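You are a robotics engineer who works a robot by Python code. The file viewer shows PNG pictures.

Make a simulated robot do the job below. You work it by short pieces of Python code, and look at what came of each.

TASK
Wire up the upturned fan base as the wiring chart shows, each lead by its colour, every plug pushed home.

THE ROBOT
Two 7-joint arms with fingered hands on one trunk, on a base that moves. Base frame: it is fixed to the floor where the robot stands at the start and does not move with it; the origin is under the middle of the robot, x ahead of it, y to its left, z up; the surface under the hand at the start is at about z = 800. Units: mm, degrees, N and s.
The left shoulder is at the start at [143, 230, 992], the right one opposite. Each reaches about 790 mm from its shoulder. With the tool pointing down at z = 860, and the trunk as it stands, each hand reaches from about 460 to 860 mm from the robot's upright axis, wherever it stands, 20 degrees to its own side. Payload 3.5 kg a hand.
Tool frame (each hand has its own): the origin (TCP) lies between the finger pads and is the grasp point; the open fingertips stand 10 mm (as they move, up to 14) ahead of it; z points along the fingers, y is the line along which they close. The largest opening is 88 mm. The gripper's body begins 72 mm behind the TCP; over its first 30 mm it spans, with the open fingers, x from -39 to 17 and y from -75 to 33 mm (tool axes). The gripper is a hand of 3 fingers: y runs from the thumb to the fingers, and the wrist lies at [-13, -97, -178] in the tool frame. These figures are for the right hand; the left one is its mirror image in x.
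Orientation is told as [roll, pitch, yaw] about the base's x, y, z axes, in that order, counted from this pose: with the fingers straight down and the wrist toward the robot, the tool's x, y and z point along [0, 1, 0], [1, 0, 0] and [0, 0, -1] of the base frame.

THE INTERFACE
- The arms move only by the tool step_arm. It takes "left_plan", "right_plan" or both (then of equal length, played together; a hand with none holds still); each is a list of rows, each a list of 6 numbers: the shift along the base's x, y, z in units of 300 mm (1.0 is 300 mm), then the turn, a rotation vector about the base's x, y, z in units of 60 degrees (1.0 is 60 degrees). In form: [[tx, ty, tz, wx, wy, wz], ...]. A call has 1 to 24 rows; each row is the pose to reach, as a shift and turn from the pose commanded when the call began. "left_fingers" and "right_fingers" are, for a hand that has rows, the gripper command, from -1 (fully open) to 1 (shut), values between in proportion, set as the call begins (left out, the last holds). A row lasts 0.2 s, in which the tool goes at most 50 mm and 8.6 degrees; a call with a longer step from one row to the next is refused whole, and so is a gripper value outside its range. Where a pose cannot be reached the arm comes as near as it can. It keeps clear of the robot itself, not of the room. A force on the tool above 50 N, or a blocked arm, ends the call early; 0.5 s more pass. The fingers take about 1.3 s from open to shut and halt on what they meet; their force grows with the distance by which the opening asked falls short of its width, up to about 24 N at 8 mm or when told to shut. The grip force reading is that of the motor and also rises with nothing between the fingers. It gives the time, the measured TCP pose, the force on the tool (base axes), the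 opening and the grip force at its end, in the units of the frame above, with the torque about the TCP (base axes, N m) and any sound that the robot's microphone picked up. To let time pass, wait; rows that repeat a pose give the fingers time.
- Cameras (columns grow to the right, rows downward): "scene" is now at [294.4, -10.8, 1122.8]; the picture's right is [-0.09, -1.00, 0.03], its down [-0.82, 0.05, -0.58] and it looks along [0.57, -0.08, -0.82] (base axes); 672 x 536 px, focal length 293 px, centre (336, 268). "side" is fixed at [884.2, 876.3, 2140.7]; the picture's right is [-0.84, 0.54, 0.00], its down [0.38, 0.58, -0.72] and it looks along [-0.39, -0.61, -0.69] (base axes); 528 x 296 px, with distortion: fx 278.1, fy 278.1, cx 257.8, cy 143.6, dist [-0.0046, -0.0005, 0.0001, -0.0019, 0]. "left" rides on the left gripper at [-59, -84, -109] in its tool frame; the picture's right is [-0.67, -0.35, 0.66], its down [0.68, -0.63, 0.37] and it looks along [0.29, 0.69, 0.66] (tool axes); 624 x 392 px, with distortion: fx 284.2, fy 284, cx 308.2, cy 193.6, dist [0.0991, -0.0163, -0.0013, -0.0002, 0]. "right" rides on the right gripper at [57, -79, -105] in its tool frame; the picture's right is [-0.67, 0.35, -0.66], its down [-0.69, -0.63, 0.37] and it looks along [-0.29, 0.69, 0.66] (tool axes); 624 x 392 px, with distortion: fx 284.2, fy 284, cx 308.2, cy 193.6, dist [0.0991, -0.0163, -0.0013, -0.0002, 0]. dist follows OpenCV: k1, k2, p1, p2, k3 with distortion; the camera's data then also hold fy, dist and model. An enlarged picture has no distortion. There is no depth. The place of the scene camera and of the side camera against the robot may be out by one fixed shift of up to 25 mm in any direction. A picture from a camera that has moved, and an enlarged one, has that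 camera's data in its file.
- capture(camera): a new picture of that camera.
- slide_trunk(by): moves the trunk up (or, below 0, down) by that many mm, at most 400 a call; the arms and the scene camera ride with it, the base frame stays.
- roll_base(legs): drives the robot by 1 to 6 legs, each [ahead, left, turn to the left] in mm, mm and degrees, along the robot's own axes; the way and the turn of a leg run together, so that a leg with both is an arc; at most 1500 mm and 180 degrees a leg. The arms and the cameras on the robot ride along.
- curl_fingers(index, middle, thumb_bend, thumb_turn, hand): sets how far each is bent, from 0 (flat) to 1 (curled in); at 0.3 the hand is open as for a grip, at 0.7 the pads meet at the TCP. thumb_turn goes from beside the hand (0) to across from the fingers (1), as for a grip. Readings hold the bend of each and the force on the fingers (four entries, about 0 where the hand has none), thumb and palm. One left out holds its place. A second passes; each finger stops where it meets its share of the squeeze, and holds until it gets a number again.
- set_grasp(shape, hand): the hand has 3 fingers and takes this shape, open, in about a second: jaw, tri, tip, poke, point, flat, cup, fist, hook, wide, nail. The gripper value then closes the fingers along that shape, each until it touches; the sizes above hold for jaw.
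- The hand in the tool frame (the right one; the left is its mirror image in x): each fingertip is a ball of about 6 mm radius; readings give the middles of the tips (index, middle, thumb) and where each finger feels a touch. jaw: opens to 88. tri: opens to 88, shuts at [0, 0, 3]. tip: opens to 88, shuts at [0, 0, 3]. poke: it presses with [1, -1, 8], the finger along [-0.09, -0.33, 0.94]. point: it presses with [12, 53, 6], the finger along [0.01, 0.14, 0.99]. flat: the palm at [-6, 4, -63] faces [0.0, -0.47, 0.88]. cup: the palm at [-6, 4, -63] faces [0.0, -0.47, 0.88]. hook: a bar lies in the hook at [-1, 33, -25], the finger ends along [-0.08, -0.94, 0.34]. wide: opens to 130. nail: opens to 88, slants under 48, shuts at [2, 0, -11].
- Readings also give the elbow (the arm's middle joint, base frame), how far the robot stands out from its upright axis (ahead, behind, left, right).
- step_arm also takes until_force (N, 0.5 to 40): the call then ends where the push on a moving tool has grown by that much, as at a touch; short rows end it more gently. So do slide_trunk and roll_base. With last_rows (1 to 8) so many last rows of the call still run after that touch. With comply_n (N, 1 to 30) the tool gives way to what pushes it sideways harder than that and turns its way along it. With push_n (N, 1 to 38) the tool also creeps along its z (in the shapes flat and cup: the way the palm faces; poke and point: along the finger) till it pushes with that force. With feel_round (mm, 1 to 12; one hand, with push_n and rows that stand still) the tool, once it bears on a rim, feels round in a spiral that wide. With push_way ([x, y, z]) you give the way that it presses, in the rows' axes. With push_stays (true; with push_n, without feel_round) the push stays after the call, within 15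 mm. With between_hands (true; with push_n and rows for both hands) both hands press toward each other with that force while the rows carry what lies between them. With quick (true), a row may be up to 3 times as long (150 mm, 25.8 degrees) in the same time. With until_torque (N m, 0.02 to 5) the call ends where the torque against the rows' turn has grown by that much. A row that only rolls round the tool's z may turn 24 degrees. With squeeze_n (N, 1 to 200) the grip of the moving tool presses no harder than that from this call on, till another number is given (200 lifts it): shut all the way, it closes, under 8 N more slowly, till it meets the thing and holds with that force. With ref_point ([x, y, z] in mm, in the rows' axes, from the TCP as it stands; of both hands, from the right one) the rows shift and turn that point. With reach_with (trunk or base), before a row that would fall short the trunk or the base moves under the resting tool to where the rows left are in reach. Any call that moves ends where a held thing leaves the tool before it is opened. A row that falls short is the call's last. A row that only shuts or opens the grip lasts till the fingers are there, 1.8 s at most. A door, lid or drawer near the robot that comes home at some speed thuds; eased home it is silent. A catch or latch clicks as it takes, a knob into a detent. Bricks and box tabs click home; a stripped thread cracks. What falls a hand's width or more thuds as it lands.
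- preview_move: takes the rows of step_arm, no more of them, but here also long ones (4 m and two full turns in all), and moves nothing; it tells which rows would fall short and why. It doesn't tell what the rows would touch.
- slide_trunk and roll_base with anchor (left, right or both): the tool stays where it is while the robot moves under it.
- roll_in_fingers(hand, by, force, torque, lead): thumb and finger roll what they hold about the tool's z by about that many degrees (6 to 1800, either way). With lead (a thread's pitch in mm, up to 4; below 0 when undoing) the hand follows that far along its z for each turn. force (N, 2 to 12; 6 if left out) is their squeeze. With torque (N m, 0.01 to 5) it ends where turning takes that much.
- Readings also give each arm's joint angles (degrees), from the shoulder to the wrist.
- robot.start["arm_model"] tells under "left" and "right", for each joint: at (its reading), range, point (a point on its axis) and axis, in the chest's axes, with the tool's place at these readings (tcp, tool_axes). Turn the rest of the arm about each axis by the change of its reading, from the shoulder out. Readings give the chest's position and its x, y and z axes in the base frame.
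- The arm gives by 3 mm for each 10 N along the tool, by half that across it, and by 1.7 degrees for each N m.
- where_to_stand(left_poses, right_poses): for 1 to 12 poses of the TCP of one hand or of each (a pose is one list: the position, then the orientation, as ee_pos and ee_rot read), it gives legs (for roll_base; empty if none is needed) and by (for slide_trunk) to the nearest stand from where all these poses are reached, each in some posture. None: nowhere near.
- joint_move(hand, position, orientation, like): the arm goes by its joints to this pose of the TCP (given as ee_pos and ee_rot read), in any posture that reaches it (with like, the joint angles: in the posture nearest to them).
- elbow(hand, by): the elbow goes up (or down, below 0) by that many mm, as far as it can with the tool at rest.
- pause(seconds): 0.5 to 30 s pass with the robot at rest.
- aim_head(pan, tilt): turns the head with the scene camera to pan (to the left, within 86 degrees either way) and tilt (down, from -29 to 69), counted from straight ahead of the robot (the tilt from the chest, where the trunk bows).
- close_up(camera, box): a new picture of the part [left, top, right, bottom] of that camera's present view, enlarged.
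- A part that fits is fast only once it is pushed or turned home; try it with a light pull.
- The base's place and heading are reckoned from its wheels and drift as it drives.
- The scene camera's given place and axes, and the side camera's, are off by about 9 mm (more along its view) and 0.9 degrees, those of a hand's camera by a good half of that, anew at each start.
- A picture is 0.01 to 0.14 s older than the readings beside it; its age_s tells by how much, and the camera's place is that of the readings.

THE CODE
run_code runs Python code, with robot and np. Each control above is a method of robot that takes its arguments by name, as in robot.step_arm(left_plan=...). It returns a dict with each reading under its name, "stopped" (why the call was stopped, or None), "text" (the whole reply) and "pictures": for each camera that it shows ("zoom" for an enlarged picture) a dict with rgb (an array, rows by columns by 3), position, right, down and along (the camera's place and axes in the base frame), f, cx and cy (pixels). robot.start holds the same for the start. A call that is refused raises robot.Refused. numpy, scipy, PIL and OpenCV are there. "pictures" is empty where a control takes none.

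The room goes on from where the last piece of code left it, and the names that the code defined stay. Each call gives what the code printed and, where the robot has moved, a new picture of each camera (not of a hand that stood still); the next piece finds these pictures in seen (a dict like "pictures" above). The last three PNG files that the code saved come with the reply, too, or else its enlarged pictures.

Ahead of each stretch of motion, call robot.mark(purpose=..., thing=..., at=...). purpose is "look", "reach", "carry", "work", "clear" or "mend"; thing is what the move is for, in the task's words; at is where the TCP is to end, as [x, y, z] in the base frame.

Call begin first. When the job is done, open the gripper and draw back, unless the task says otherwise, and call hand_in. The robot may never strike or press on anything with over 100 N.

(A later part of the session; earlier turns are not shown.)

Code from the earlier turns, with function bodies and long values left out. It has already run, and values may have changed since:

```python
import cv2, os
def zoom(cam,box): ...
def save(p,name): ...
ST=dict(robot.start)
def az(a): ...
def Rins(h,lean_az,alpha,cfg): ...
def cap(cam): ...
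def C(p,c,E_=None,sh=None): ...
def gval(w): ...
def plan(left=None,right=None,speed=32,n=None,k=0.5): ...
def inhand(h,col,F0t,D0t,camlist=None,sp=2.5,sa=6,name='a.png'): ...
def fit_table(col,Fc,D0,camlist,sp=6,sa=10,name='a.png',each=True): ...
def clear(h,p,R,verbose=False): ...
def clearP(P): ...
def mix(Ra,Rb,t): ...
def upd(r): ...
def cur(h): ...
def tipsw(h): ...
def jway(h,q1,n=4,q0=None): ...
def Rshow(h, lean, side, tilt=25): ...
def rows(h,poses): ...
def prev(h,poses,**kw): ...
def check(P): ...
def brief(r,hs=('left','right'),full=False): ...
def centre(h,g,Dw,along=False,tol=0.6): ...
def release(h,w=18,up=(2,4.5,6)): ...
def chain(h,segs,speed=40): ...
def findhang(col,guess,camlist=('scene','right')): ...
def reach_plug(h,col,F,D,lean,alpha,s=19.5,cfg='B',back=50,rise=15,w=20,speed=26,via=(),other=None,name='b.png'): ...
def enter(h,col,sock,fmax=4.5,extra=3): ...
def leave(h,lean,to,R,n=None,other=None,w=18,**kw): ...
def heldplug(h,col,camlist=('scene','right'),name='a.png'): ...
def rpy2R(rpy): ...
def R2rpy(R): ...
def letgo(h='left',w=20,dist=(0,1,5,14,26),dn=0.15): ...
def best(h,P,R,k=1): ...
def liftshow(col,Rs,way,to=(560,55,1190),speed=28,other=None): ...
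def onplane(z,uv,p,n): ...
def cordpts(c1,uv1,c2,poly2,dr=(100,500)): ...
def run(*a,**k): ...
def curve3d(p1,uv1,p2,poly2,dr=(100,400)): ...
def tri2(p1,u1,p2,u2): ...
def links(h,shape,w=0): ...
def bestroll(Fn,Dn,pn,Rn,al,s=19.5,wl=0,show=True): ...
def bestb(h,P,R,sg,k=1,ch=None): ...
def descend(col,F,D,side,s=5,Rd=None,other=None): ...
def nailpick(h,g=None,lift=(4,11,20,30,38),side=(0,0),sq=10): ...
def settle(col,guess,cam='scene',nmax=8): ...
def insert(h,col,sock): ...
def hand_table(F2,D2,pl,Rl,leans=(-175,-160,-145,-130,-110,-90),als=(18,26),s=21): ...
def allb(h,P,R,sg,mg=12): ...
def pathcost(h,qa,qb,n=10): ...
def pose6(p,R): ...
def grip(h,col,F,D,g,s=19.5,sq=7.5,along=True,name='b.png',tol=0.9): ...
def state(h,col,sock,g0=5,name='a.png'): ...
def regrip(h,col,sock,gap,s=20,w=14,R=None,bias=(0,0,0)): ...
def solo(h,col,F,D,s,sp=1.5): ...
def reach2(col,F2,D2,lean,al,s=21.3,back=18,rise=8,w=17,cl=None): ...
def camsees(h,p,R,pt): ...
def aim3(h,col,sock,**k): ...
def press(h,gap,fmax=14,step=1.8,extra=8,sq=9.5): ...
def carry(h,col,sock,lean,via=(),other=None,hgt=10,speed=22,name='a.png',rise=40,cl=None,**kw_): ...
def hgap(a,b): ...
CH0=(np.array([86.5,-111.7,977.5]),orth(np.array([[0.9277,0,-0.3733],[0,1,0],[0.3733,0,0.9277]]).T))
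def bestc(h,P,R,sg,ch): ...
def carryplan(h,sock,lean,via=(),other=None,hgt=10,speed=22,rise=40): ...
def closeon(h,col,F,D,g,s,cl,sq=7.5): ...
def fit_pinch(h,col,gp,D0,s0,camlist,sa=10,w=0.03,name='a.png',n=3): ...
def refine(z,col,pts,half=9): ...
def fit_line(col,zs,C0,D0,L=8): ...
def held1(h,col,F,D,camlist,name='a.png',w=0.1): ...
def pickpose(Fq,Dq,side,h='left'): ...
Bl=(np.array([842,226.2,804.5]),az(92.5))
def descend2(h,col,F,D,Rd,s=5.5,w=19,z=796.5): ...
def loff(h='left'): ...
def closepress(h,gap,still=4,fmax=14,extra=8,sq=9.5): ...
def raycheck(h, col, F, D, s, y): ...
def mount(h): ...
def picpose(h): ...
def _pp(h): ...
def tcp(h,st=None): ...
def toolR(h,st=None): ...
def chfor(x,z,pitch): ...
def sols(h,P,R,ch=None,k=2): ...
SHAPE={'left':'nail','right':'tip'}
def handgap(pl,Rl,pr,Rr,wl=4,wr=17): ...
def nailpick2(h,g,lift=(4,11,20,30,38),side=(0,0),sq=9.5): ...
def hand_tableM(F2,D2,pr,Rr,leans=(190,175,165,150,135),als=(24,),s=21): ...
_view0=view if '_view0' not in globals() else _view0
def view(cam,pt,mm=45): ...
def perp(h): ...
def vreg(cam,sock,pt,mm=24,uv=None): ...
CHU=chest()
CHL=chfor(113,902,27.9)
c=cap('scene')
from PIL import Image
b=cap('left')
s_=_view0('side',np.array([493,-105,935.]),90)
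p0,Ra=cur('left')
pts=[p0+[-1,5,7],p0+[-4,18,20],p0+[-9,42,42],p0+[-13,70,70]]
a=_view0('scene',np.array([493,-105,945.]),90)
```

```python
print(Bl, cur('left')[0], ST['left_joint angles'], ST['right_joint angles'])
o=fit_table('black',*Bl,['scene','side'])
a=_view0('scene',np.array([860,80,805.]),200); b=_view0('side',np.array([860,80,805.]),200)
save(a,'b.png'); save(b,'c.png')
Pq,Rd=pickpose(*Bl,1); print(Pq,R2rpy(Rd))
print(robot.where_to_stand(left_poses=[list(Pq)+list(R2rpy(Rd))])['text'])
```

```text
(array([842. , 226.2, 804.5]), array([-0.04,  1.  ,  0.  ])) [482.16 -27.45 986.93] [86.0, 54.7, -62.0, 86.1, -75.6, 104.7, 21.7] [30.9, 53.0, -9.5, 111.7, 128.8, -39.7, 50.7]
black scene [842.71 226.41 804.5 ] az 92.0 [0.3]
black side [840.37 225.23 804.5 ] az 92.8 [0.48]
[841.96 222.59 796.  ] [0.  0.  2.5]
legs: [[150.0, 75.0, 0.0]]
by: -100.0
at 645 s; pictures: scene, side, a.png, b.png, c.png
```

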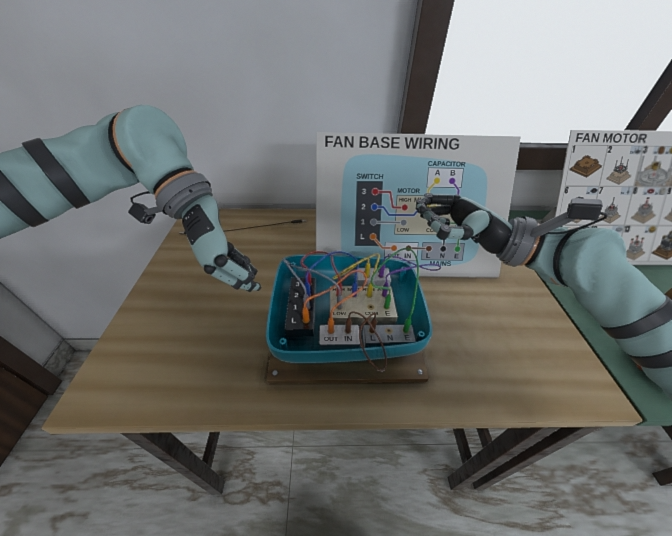

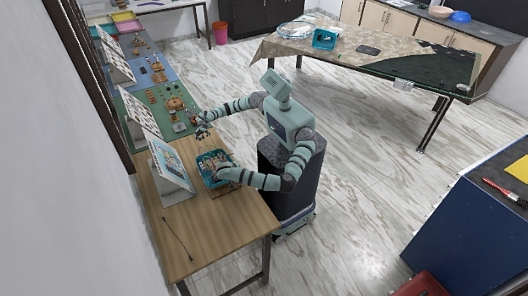

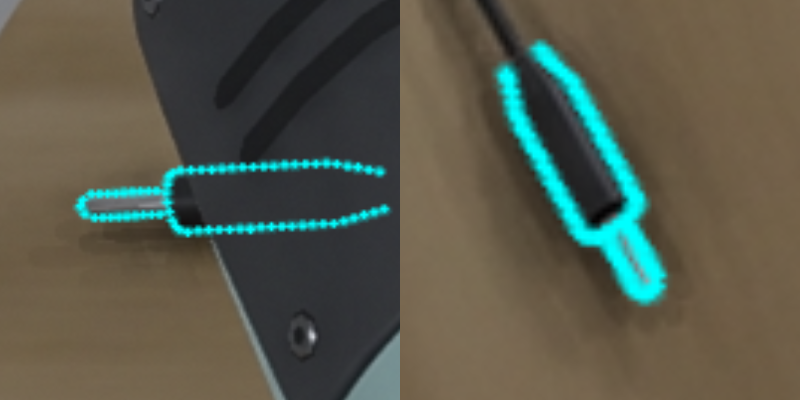

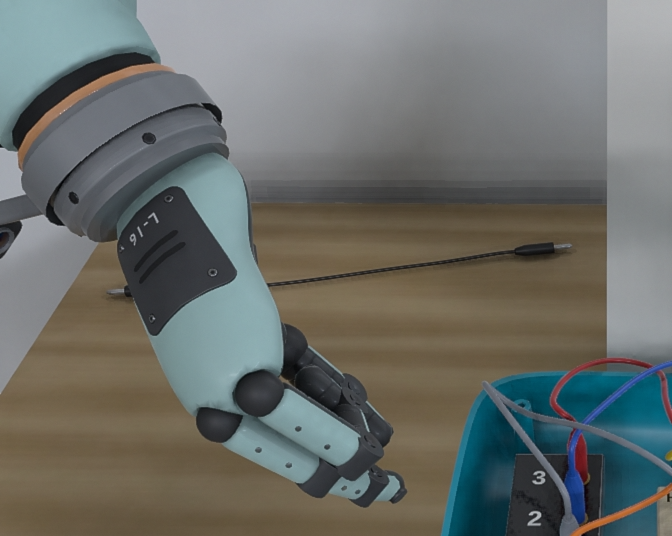

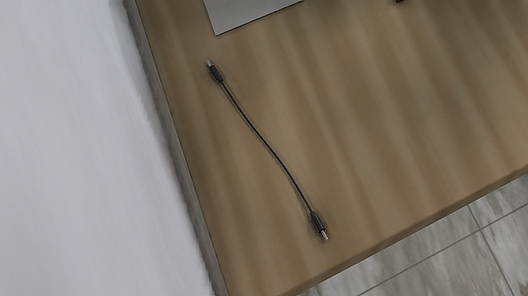

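```python
RWR=Rins('right',-120,33,'B'); PWR=np.array([520,-400,1080.])
print(sols('right',PWR,RWR))
qR=[117,74,-108,66,-58,121,-10]
for p,R in jway('right',qR,8): print('R',p.round(),clear('right',p,R))
print('low',[clear('right',PWR-[0,0,dz],RWR) for dz in (0,100,150,186)])
PL=np.array([690,215,1035.]); print(sols('left',PL,Rd))
qL=[83,59,-45,64,90,-88,48]
for p,R in jway('left',qL,8): print('L',p.round(),R[:,2].round(2),clear('left',p,R))
print(ST.keys())
```

```text
[([108, 76, -93, 68, -66, 123, -7], 41, 1220), ([96, 75, -73, 68, -78, 128, -4], 36, 1192), ([130, 71, -132, 68, -146, -118, -118], 15, 1271), ([120, 74, -114, 68, -154, -120, -110], 10, 1247)]
R [ 576. -243. 1061.] (117.9, 'rim', 'ring')
R [ 623. -240. 1085.] (123.6, 'rim', 'wrist')
R [ 638. -230. 1121.] (127.2, 'rim', 'wrist')
R [ 623. -215. 1145.] (125.4, 'plugs', 'cam')
R [ 594. -211. 1140.] (130.9, 'rim', 'cam')
R [ 568. -238. 1112.] (151.0, 'rim', 'cam')
R [ 549. -304. 1085.] (186.4, 'rim', 'thumb')
R [ 529. -397. 1082.] (216.1, 'chart', 'cam')
low [(222.5, 'chart', 'cam'), (150.6, 'rim', 'finger'), (118.0, 'rim', 'finger'), (102.7, 'rim', 'finger')]
[([117, 64, -111, 65, -91, 56, -168], 4, 1236), ([125, 61, -127, 65, -76, 49, -169], 3, 1259), ([77, 54, -31, 65, 84, -95, 49], 63, 1105), ([83, 59, -45, 65, 91, -88, 49], 63, 1130)]
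L [ 529.  -71. 1045.] [ 0.32 -0.74 -0.59] (136.8, 'plugs', 'thumb')
L [ 598.  -79. 1115.] [ 0.56 -0.75 -0.34] (173.3, 'rim', 'cam')
L [ 673.  -45. 1172.] [ 0.79 -0.58 -0.21] (197.4, 'rim', 'cam')
L [ 740.   24. 1194.] [ 0.92 -0.31 -0.25] (225.4, 'rim', 'cam')
L [ 780.  105. 1175.] [ 0.89 -0.06 -0.45] (249.2, 'rim', 'cam')
L [ 784.  172. 1124.] [ 0.69  0.07 -0.72] (264.9, 'rim', 'cam')
L [ 751.  212. 1066.] [ 0.37  0.08 -0.93] (274.0, 'rim', 'cam')
L [ 694.  229. 1023.] [-0.    0.02 -1.  ] (252.1, 'table', 'thumb')
dict_keys(['stopped', 'text', 'time_s', 'left_ee_pos', 'left_ee_rot', 'left_force', 'left_ft_torque', 'left_grip_width', 'left_grip_force', 'left_shape', 'left_bend', 'left_finger forces', 'left_fingertips', 'left_joint angles', 'left_elbow', 'right_ee_pos', 'right_ee_rot', 'right_force', 'right_ft_torque', 'right_grip_width', 'right_grip_force', 'right_shape', 'right_bend', 'right_finger forces', 'right_fingertips', 'right_joint angles', 'right_elbow', 'trunk travel left (down, up)', 'robot x, y, heading', 'stands out', 'chest position', 'chest axes', 'head pan, tilt', 'pictures', 'arm_model', "left joints allow a turn about the tool's z of", 'left_touch', 'stopped in row 10 (left hand)', 'left_mean force', 'right_mean force', 'stopped in row 4 (left hand)', "right joints allow a turn about the tool's z of", 'stopped in row 13 (left hand)', 'right_touch', 'stopped in row 11 (right hand)', 'heard', 'stopped in row 12 (right hand)', 'stopped in row 2 (right hand)', 'stopped in row 2 (left hand)', 'stopped in row 1 (left hand)', 'stopped in row 9 (right hand)', 'stopped in row 3 (right hand)', 'stopped in row 9 (left hand)', 'stopped in row 7 (left hand)', 'stopped in row 10 (right hand)', 'stopped in row 11 (left hand)', 'stopped in row 12 (left hand)'])
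at 645 s; pictures: none, as the robot has not moved
```

```python
robot.mark(purpose='clear',thing='grey lead',at=PWR.tolist())
r=upd(robot.joint_move(hand='right',position=PWR.tolist(),orientation=[float(x) for x in R2rpy(RWR)],like=[112,75,-100,67,-62,122,-8])); brief(r,['right'])
r=upd(robot.set_grasp(shape='tip',hand='right')); SHAPE['right']='tip'; brief(r,['right'])
```

```text
t=648.9 R: pos [520.4, -399.5, 1081.1] F [0.2, -0.2, 1.0] T [0.01, -0.05, 0.03] w 20.3 gf 0.2 tips [1.7, 16.3, -11.0] [1.9, -16.6, -11.7] ff [0.0, 0.1, 0.0, 0.1] q [110, 77, -95, 70, -65, 122, -5]
t=649.8 R: pos [520.6, -399.5, 1081.1] F [-0.6, 0.0, -0.2] T [0.01, -0.01, 0.02] w 77.1 gf 0.1 tips [0.3, 49.4, 2.1] [0.4, -49.0, 1.1] ff [0.0, 0.0, 0.1, 0.0] q [110, 77, -95, 70, -65, 122, -5]
at 650 s; pictures: scene, right, side
```

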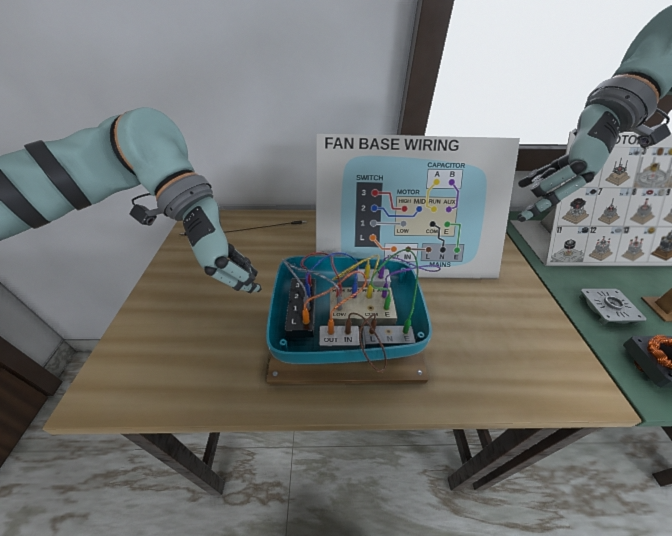

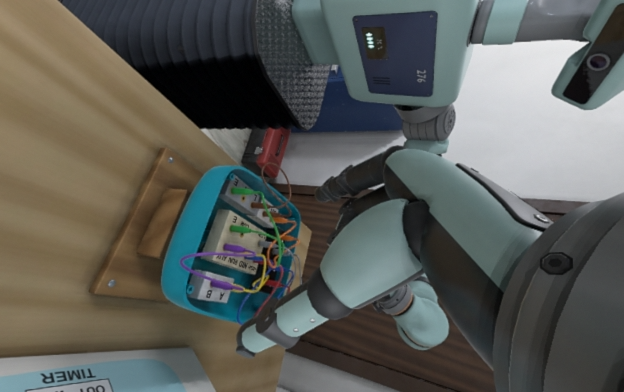

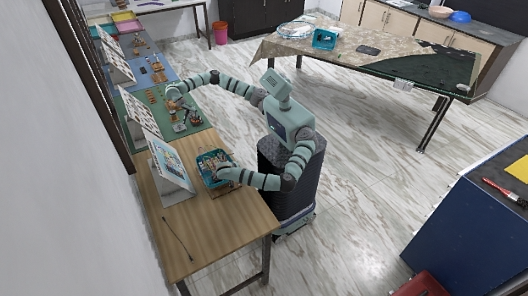

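```python
a=_view0('scene',np.array([510,-80,980.]),80); b=_view0('side',np.array([510,-80,980.]),110); c=_view0('right',np.array([510,-130,970.]),100)
save(a,'a.png'); save(b,'b.png'); save(c,'c.png')
for p,R in jway('left',qL,24)[:6]: print('L',p.round())
```

```text
L [ 492.  -46. 1007.]
L [ 509.  -61. 1026.]
L [ 528.  -72. 1047.]
L [ 549.  -80. 1070.]
L [ 572.  -83. 1093.]
L [ 596.  -81. 1116.]
at 650 s; pictures: a.png, b.png, c.png
```

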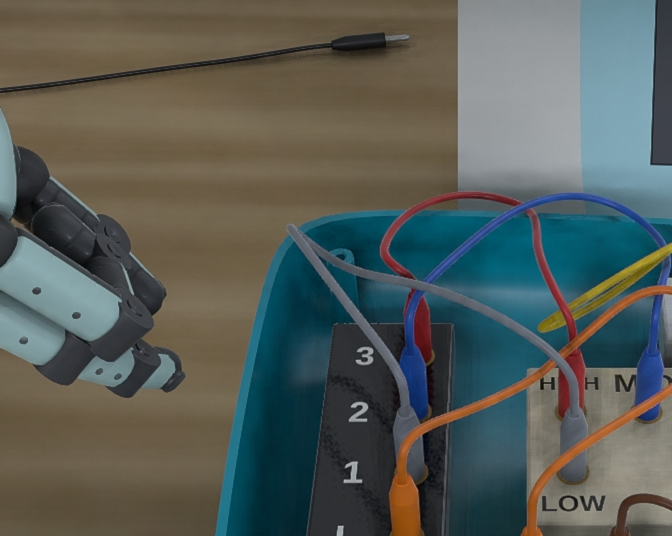

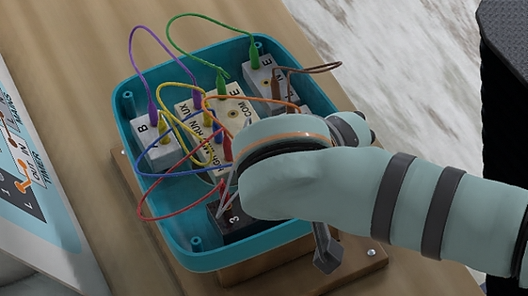

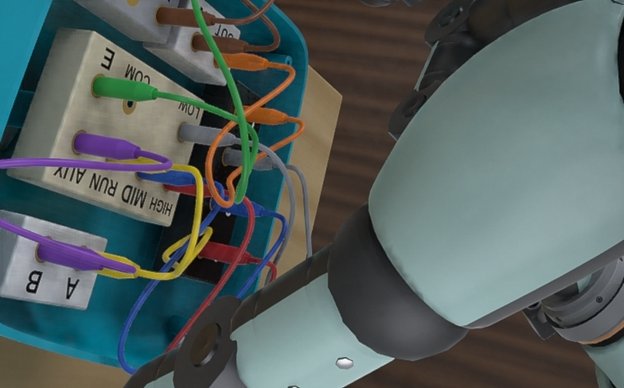

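```python
robot.mark(purpose='reach',thing='black lead',at=[842,223,797])
try:
    r=upd(robot.joint_move(hand='left',position=PL.tolist(),orientation=[float(x) for x in R2rpy(Rd)],like=qL)); brief(r,['left'])
    r=upd(robot.set_grasp(shape='nail',hand='left')); SHAPE['left']='nail'; brief(r,['left'])
except robot.Refused as e: print('refused',e)
print(ST['trunk travel left (down, up)'],ST['chest position'])
```

```text
t=654.2 L: pos [690.2, 215.1, 1034.5] F [0.3, -0.4, 0.2] T [0.03, -0.01, 0.02] w 17.7 gf 0.2 tips [0.6, 14.7, 3.4] [0.3, -15.1, 1.6] ff [0.1, 0.1, 0.1, 0.0] q [83, 59, -43, 68, 90, -91, 52]
t=655.1 L: pos [690.1, 215.1, 1034.5] F [-0.2, -0.3, -0.6] T [0.03, -0.01, 0.0] w 74.5 gf 0.1 tips [0.7, 48.8, 2.4] [-0.5, -49.1, 1.3] ff [0.0, 0.0, 0.0, 0.0] q [83, 59, -43, 68, 90, -91, 52]
[-191.0, 264.0] [29.6, -112.6, 1111.3]
at 655 s; pictures: scene, right, left, side
```

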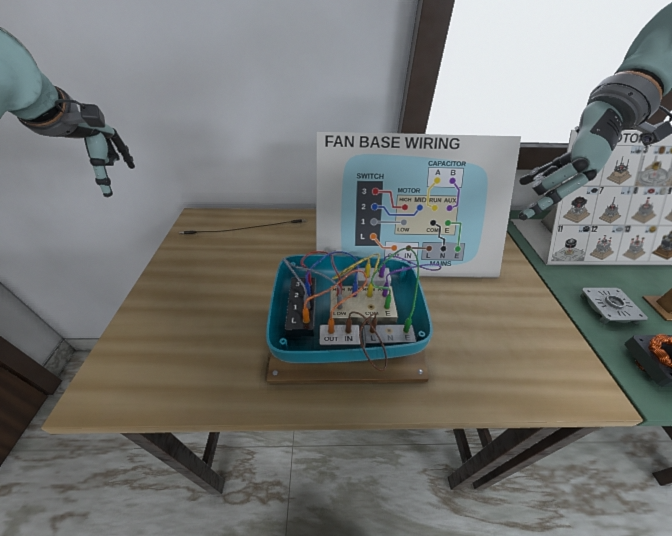

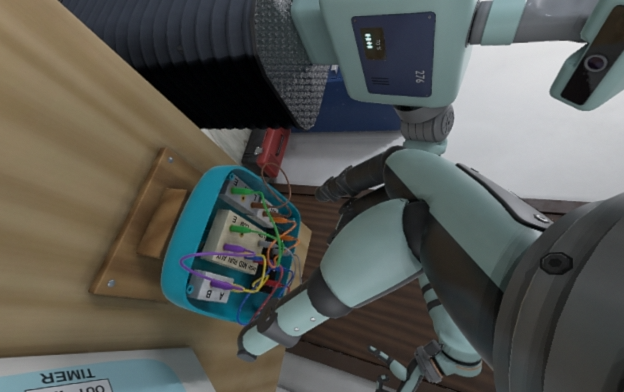

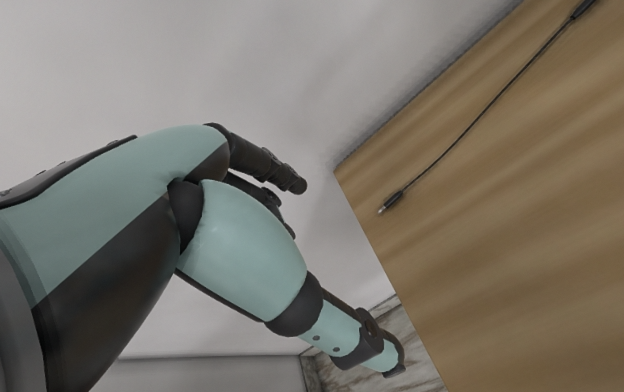

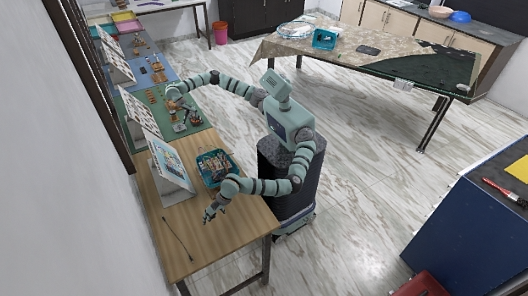

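```python
o=fit_table('black',*Bl,['scene','left','side'])
print(prev('left',[(Pq+[0,0,34],Rd),(Pq,Rd)]))
print(CHL, CHU, CH0)
print(ST['stands out'], ST['head pan, tilt'])
```

```text
black scene [842.78 226.42 804.5 ] az 91.8 [0.54]
black left [840.11 225.55 804.5 ] az 92.9 [0.47]
black side [840.37 225.27 804.5 ] az 92.9 [0.48]
left hand would fall short: row 1, 2 (row 1: the arm is stretched; short by 125.0 mm and 0.0 degrees; the last pose is in reach with the trunk moved by -150.0 mm; with reach_with the robot looks for a place from which the rows are in reach)
(array([ 113, -112,  902]), array([[ 0.88,  0.  ,  0.47],
       [ 0.  ,  1.  ,  0.  ],
       [-0.47,  0.  ,  0.88]])) (array([  27.1, -112.9, 1110.6]), array([[ 0.98, -0.  ,  0.19],
       [ 0.  ,  1.  , -0.  ],
       [-0.19,  0.  ,  0.98]])) (array([  86.5, -111.7,  977.5]), array([[ 0.93,  0.  ,  0.37],
       [ 0.  ,  1.  ,  0.  ],
       [-0.37,  0.  ,  0.93]]))
[747.0, 230.0, 487.0, 524.0] [-5.3, 33.0]
at 661 s; pictures: scene, side, a.png
```

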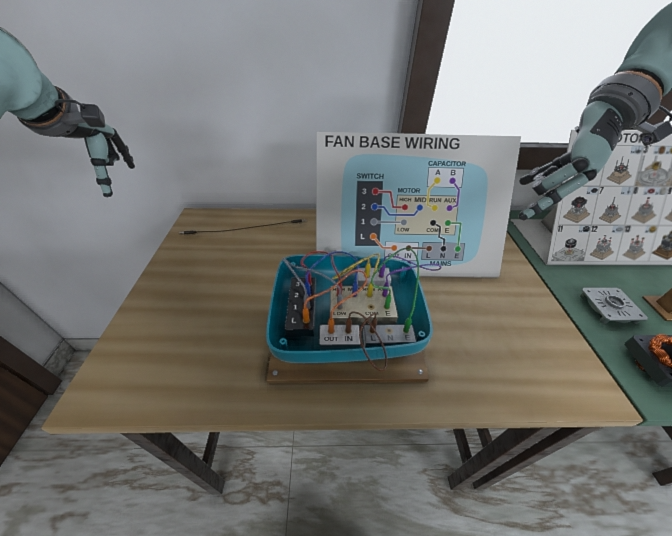

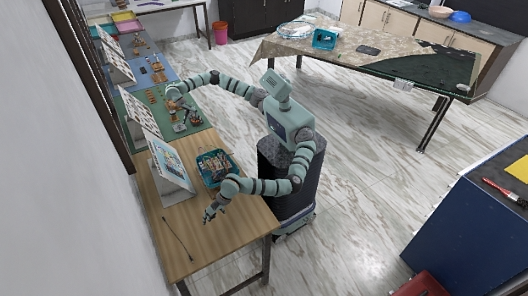

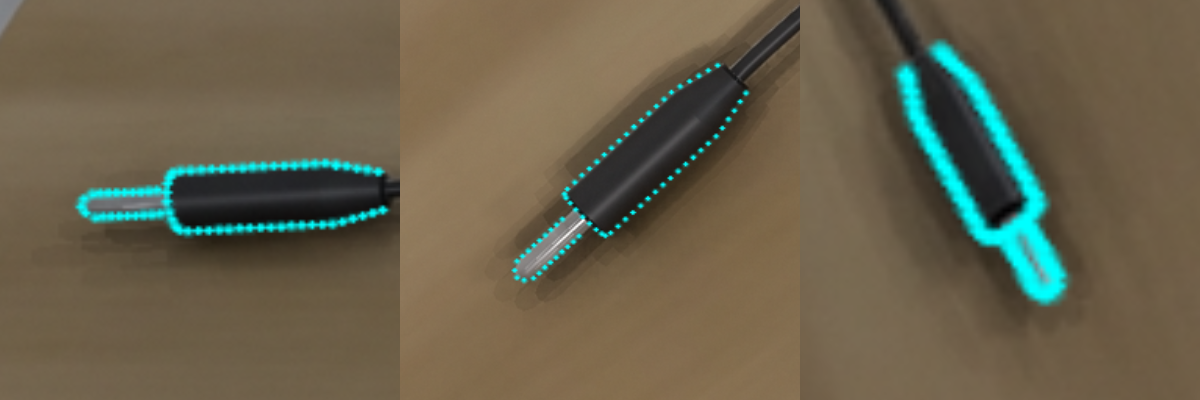

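```python
r=upd(robot.slide_trunk(by=-172)); brief(r,['left','right']); print(r['stopped'],ST['chest position'],ST['trunk travel left (down, up)'])
Bl=(np.array([840.8,225.7,804.5]),az(92.7)); Pq,Rd=pickpose(*Bl,1)
print(prev('left',[(Pq+[0,0,34],Rd),(Pq,Rd),(Pq-[0,0,6],Rd)]))
```

```text
t=666.2 L: pos [688.0, 215.8, 865.3] F [0.7, 0.3, 0.7] T [0.02, -0.01, -0.01] w 76.1 gf 0.1 tips [0.7, 48.8, 2.4] [0.5, -50.2, 0.7] ff [0.0, 0.1, 0.1, 0.0] q [94, 79, -35, 92, 103, -104, 68]
 R: pos [518.0, -398.9, 911.6] F [-0.3, -0.2, 0.6] T [-0.03, -0.01, 0.02] w 87.9 gf 0.0 tips [0.3, 49.8, 2.4] [0.2, -49.9, 0.4] ff [0.0, 0.0, 0.1, 0.0] q [102, 96, -50, 92, -73, 127, 13]
None [116.9, -113.6, 907.2] [-19.0, 436.0]
every row is in reach
at 667 s; pictures: scene, right, left, side
```

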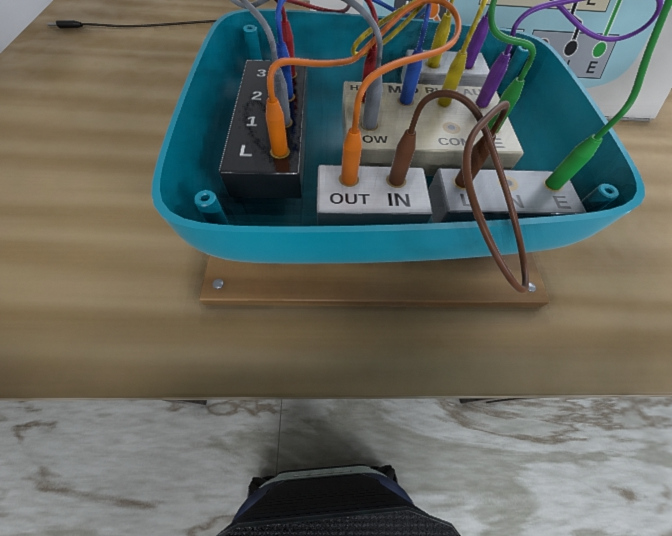

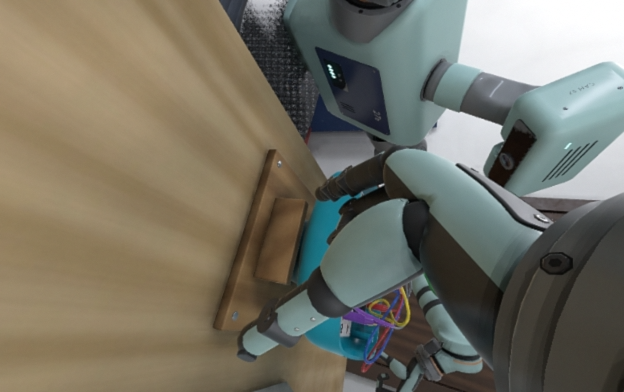

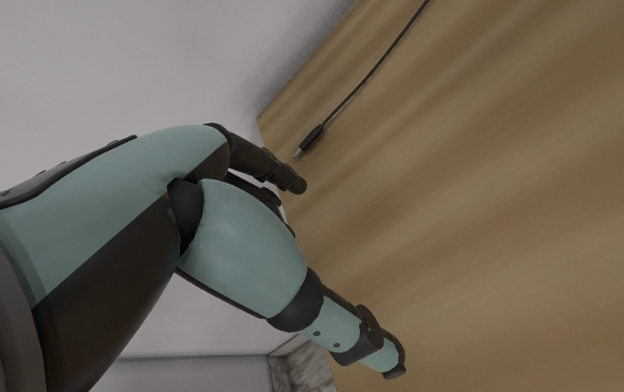

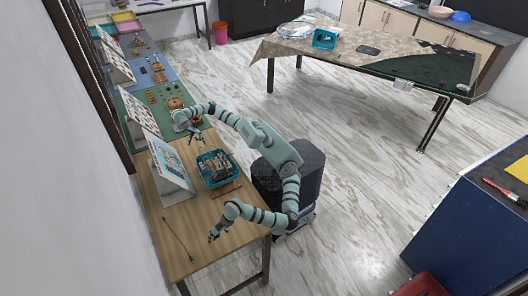

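```python
save(zoom('scene',[220,0,660,220]),'c.png')
P=plan(left=[(Pq+[-40,-2,50],Rd),(Pq+[0,0,34],Rd)],speed=30)
print(check(P),clearP(P))
r=run(P,lf=gval(22))
o=fit_table('black',*Bl,['left','side'])
```

```text
every row is in reach {'left': (59.0, 'table', 'thumb')}
t=671.7 L: pos [841.6, 222.0, 829.4] F [0.2, 1.2, -0.2] T [-0.05, 0.02, -0.01] w 22.7 gf 0.0 tips [-2.2, 16.3, -11.0] [-1.2, -18.4, -11.5] ff [0.1, 0.1, 0.0, 0.0] q [113, 48, -38, 30, 81, -85, 29]
black left [840.54 226.17 804.5 ] az 92.9 [0.3]
black side [840.34 225.09 804.5 ] az 90.7 [0.38]
at 672 s; pictures: scene, left, side, c.png, a.png
```

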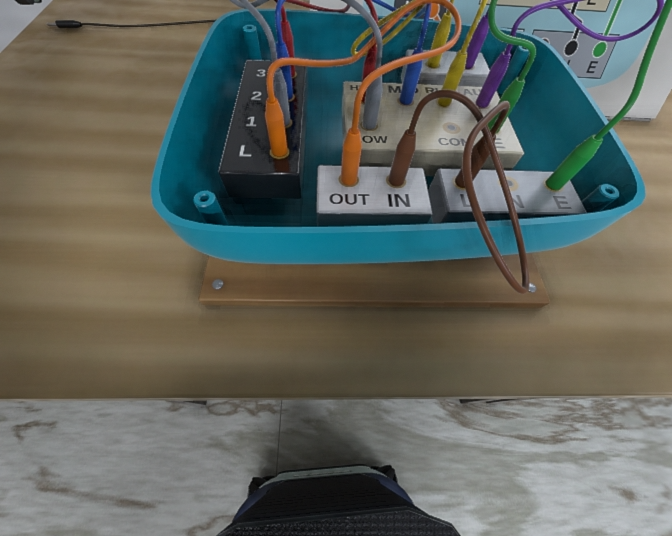

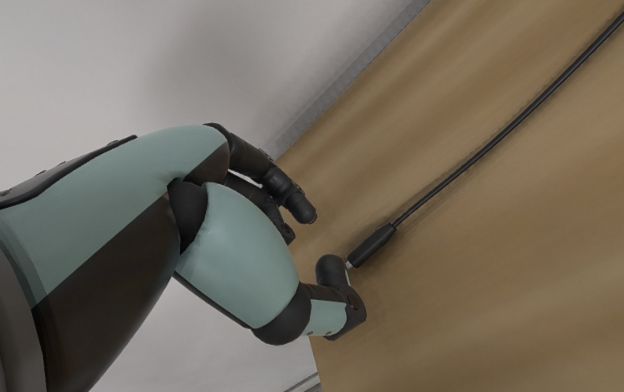

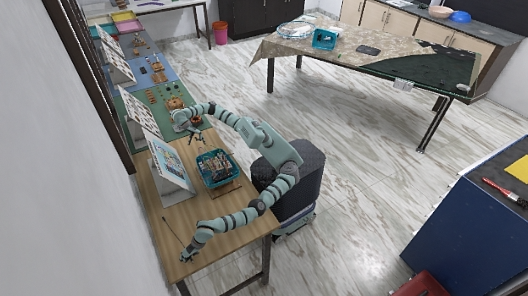

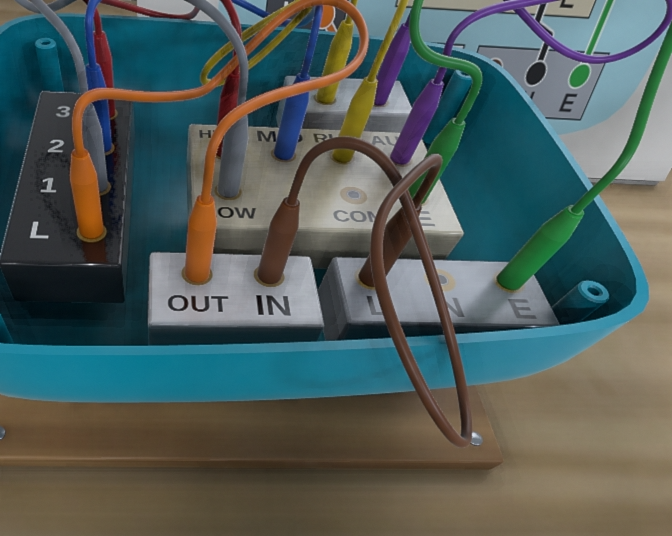

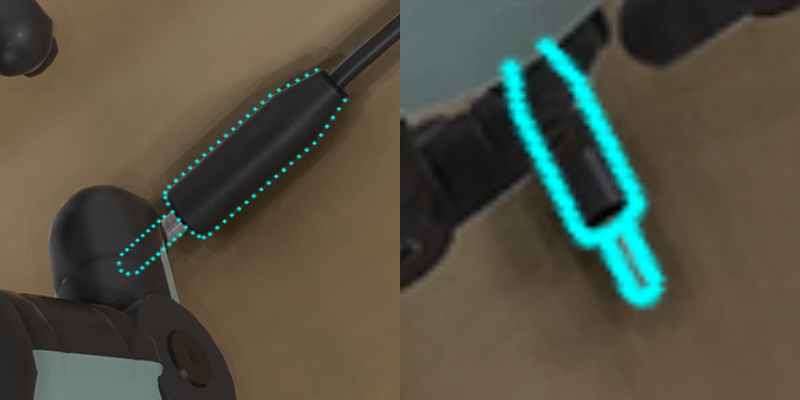

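```python
F,D=o['left'][0],o['left'][1]
g,F,D=descend2('left','black',F,D,Rd,s=6)
brief(ST,['left'])
```

```text
black left [841.22 226.54 804.5 ] az 93.2 [0.45]
grip pt in tool [-1.75  1.52 -7.88] tips [[-1.9, 15.8, -10.6], [7.7, -3.5, -40.1], [-1.2, -17.3, -10.3]] [837.8, 221.3, 795.9] [106.5, 50.4, -38.1, 38.3, 80.6, -83.4, 33.2]
t=673.4 L: pos [837.8, 221.3, 795.9] F [-0.6, -0.3, 0.7] T [-0.02, -0.02, 0.0] w 19.1 gf 0.1 tips [-1.9, 15.8, -10.6] [-1.2, -17.3, -10.3] ff [1.0, 0.1, 0.0, 0.1] q [106, 50, -38, 38, 81, -83, 33]
  >> left_touch: [[-4.7, 12.1, -4.1], -, -]
at 673 s; pictures: scene, left, side, b.png
```

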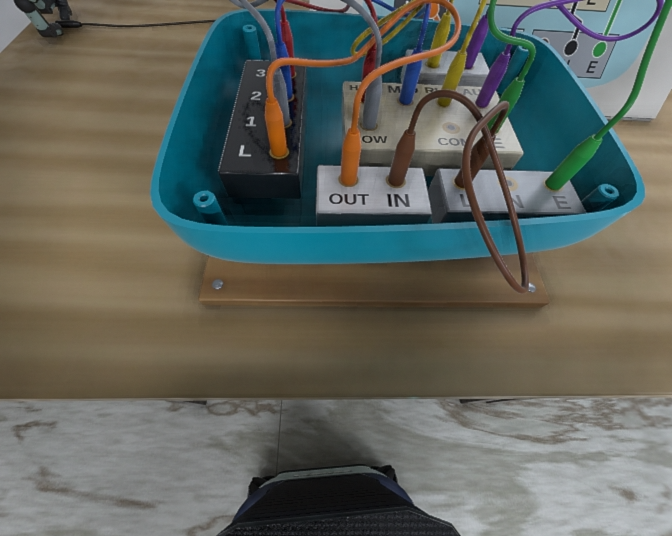

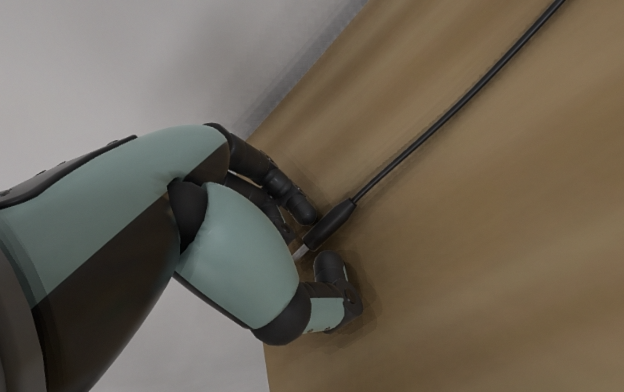

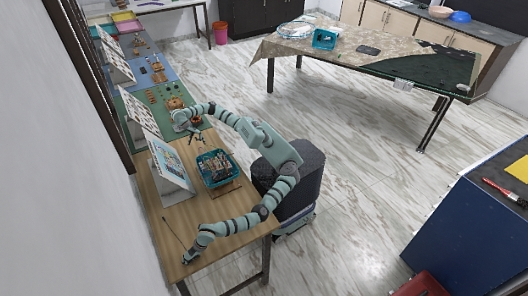

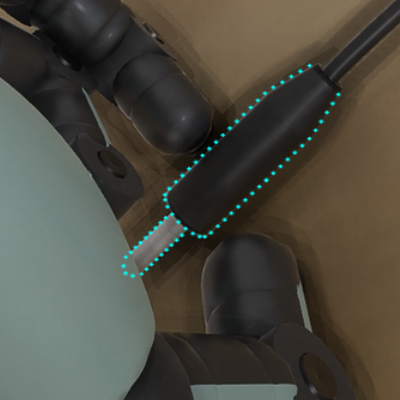

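```python
robot.mark(purpose='carry',thing='black lead',at=[505,40,1190])
r=nailpick2('left',g,side=(-3,-12))
p,R=cur('left')
Ft,Dt=inhand('left','black',np.array([3.8,-0.8,-9.5]),np.array([1.,0,0]),['left','side'])
```

```text
shift [2.29 0.56 0.  ]
t=674.2 L: pos [839.9, 220.6, 795.6] F [-1.6, 0.5, 1.2] T [0.01, 0.0, 0.0] w 19.5 gf 0.1 tips [-2.4, 15.5, -10.7] [-1.2, -17.3, -10.3] ff [0.9, 0.0, 2.0, 0.1] q [107, 50, -38, 36, 80, -83, 32]
  >> left_touch: [[-5.2, 11.3, -4.6], -, [0.7, -14.3, -5.2]]
t=675.5 L: pos [840.7, 221.3, 794.4] F [0.5, 0.1, 2.4] T [0.03, -0.01, 0.02] w 7.6 gf 6.1 tips [-2.9, 7.5, -12.2] [-2.3, -10.7, -11.9] ff [4.5, 0.1, 2.6, 0.0] q [107, 50, -38, 36, 80, -82, 32]
  >> left_mean force: [0.67, 0.39, 3.55] | left_touch: [[-3.5, 6.7, -8.9], -, [-2.1, -5.8, -10.7]]
t=677.0 L: pos [837.8, 209.2, 832.7] F [-0.3, 0.3, 0.7] T [0.02, 0.02, 0.0] w 3.6 gf 9.5 tips [-4.2, 6.1, -10.1] [-1.7, -8.8, -12.5] ff [7.8, 0.0, 7.2, 0.0] q [111, 49, -38, 36, 81, -88, 34]
  >> left_touch: [[-2.2, 3.0, -9.4], -, [-2.7, -6.0, -11.3]]
in hand: front [ 5.03 -0.69 -8.01] dir [ 0.99 -0.01 -0.12] alpha 96.9 q [0.38, 0.28] | world tip [837.72 228.74 842.62] dir [-0.05  0.99  0.12]
at 677 s; pictures: scene, left, side, a.png
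```

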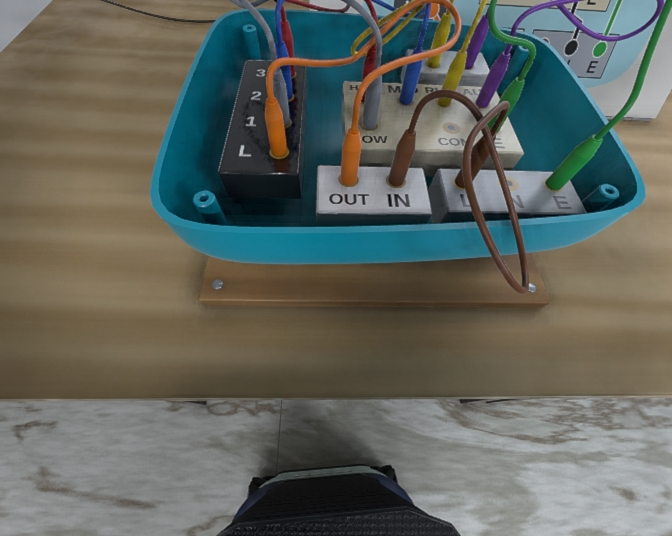

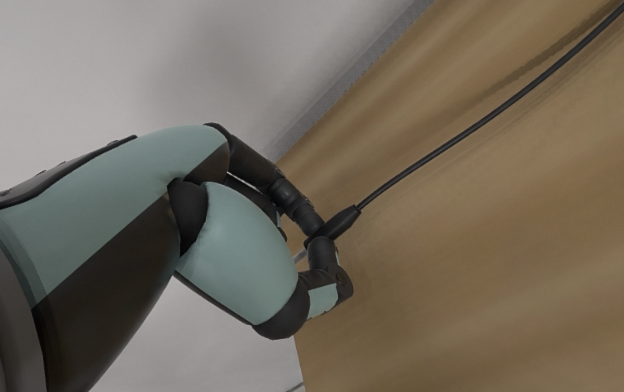

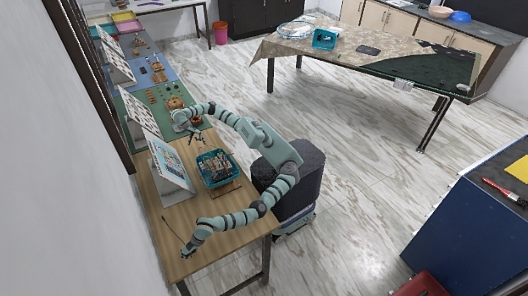

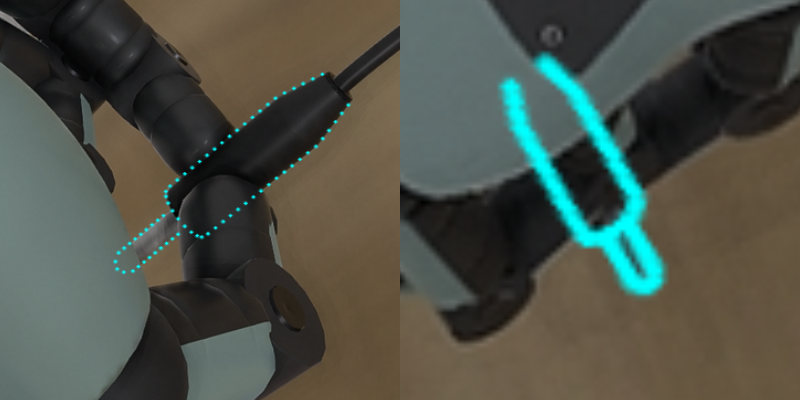

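```python
Rs=Rshow('left',84,1,8); p,R=cur('left')
Rm=mix(R,Rs,0.5)
P=plan(left=[(np.array([790,190,880.]),mix(R,Rs,0.15)),(np.array([680,150,930.]),Rm)],speed=30)
print(check(P),clearP(P),len(P['left']))
print(sols('left',np.array([680,150,930.]),Rm), sols('left',np.array([680,150,1102.]),Rm,CHU), sols('left',np.array([505,40,1190.]),Rs,CHU))
```

```text
every row is in reach {'left': (74.0, 'table', 'thumb')} 8
[([96, 86, -41, 86, -90, 73, -162], 10, 950), ([116, 91, -70, 86, -76, 64, -163], 9, 986), ([80, 64, 0, 86, 116, -105, 74], 48, 860), ([81, 72, -10, 86, 120, -94, 70], 44, 886)] [([127, 61, -137, 57, -9, 54, 157], 10, 1264), ([121, 65, -121, 57, -25, 54, 165], 7, 1246), ([75, 45, -3, 57, 102, -101, 53], 55, 1085), ([76, 51, -14, 57, 109, -93, 51], 55, 1099)] [([46, 74, -11, 114, -74, 40, -130], 30, 1082), ([52, 83, -24, 114, -55, 30, -139], 30, 1127), ([46, 74, -11, 114, 127, -40, 70], 30, 1082), ([44, 64, -3, 114, 119, -52, 79], 30, 1041)]
at 677 s; pictures: scene, side
```

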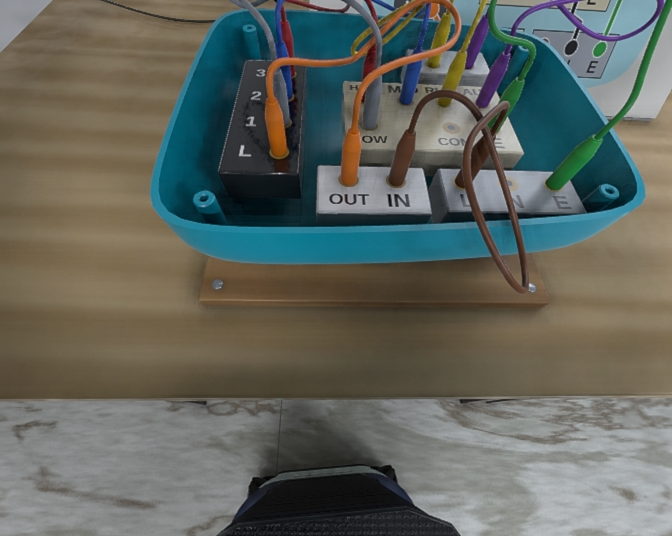

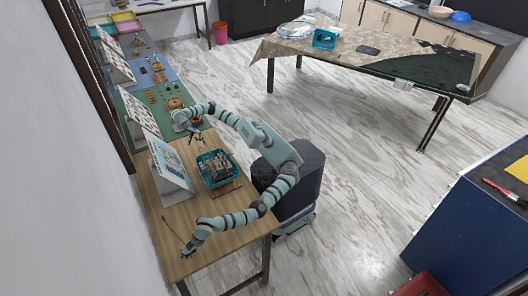

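```python
r=run(P)
r=upd(robot.slide_trunk(by=172)); brief(r,['left','right']); print(r['stopped'],ST['chest position'],ST['trunk travel left (down, up)'])
```

```text
t=679.1 L: pos [677.9, 149.2, 928.4] F [-0.1, 0.0, 0.0] T [-0.01, -0.03, 0.04] w 2.8 gf 9.4 tips [-3.3, 6.2, -10.1] [-1.7, -8.8, -12.5] ff [7.4, 0.1, 7.2, 0.0] q [84, 74, -14, 87, 122, -92, 71]
  >> left_touch: [[-2.1, 3.0, -8.6], -, [-2.0, -4.8, -9.3]]
t=681.9 L: pos [680.0, 149.0, 1099.3] F [-0.6, 0.0, 0.3] T [0.0, -0.03, 0.0] w 2.9 gf 9.5 tips [-2.6, 5.7, -9.8] [-1.7, -8.8, -12.5] ff [7.4, 0.0, 7.0, 0.0] q [79, 59, -28, 63, 117, -86, 54]
 R: pos [522.2, -398.6, 1078.5] F [0.0, 1.0, 0.4] T [-0.01, 0.0, 0.0] w 87.9 gf 0.0 tips [0.3, 49.8, 2.4] [0.2, -49.9, 0.4] ff [0.1, 0.0, 0.0, 0.0] q [88, 74, -56, 70, -88, 134, -1]
  >> left_touch: [[-1.4, 3.0, -6.3], -, [-1.9, -4.2, -8.7]]
None [32.1, -112.6, 1108.9] [-191.0, 264.0]
at 682 s; pictures: scene, right, left, side
```

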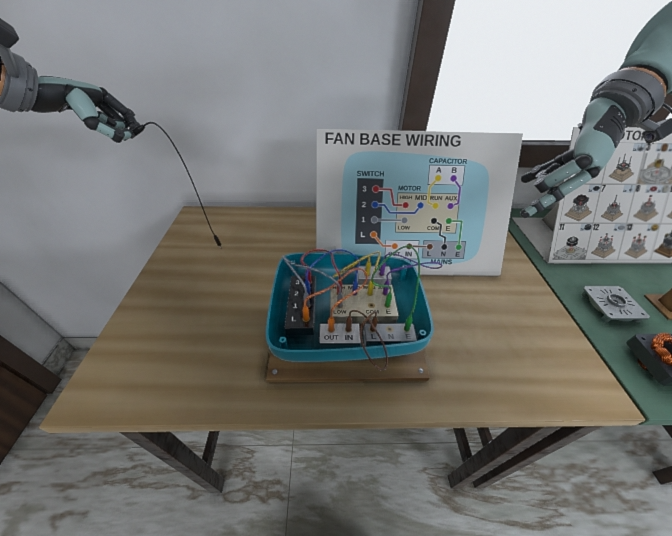

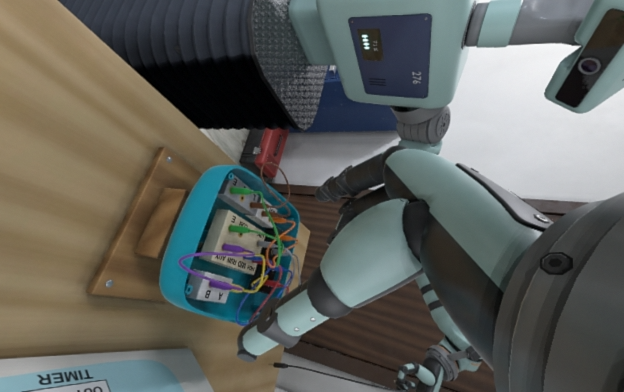

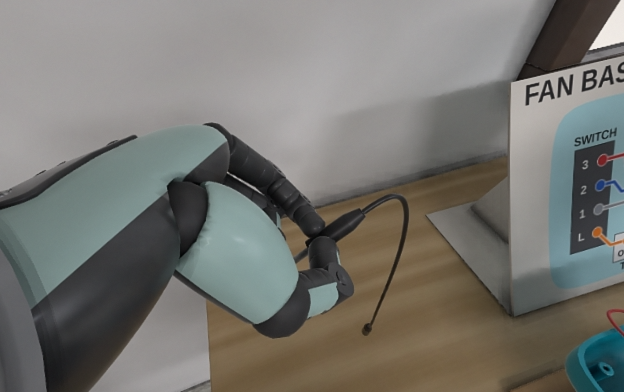

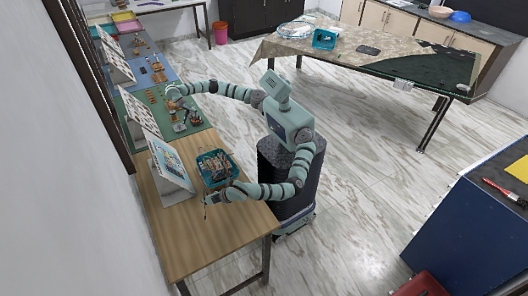

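```python
Ft,Dt=inhand('left','black',Ft,Dt,['left','scene'])
print('axis at x=-2.2',Ft+Dt*(-2.2-Ft[0])/Dt[0])
cs,cl,cr,cd=C(seen['scene'],'scene') if False else None,None,None,None
```

```text
in hand: front [ 2.65 -1.7  -8.25] dir [ 0.99  0.12 -0.12] alpha 96.8 q [0.4, 0.35] | world tip [ 679.71  169.6  1097.75] dir [ 0.13  0.82 -0.56]
axis at x=-2.2 [-2.2  -2.31 -7.67]
at 685 s; pictures: a.png
```

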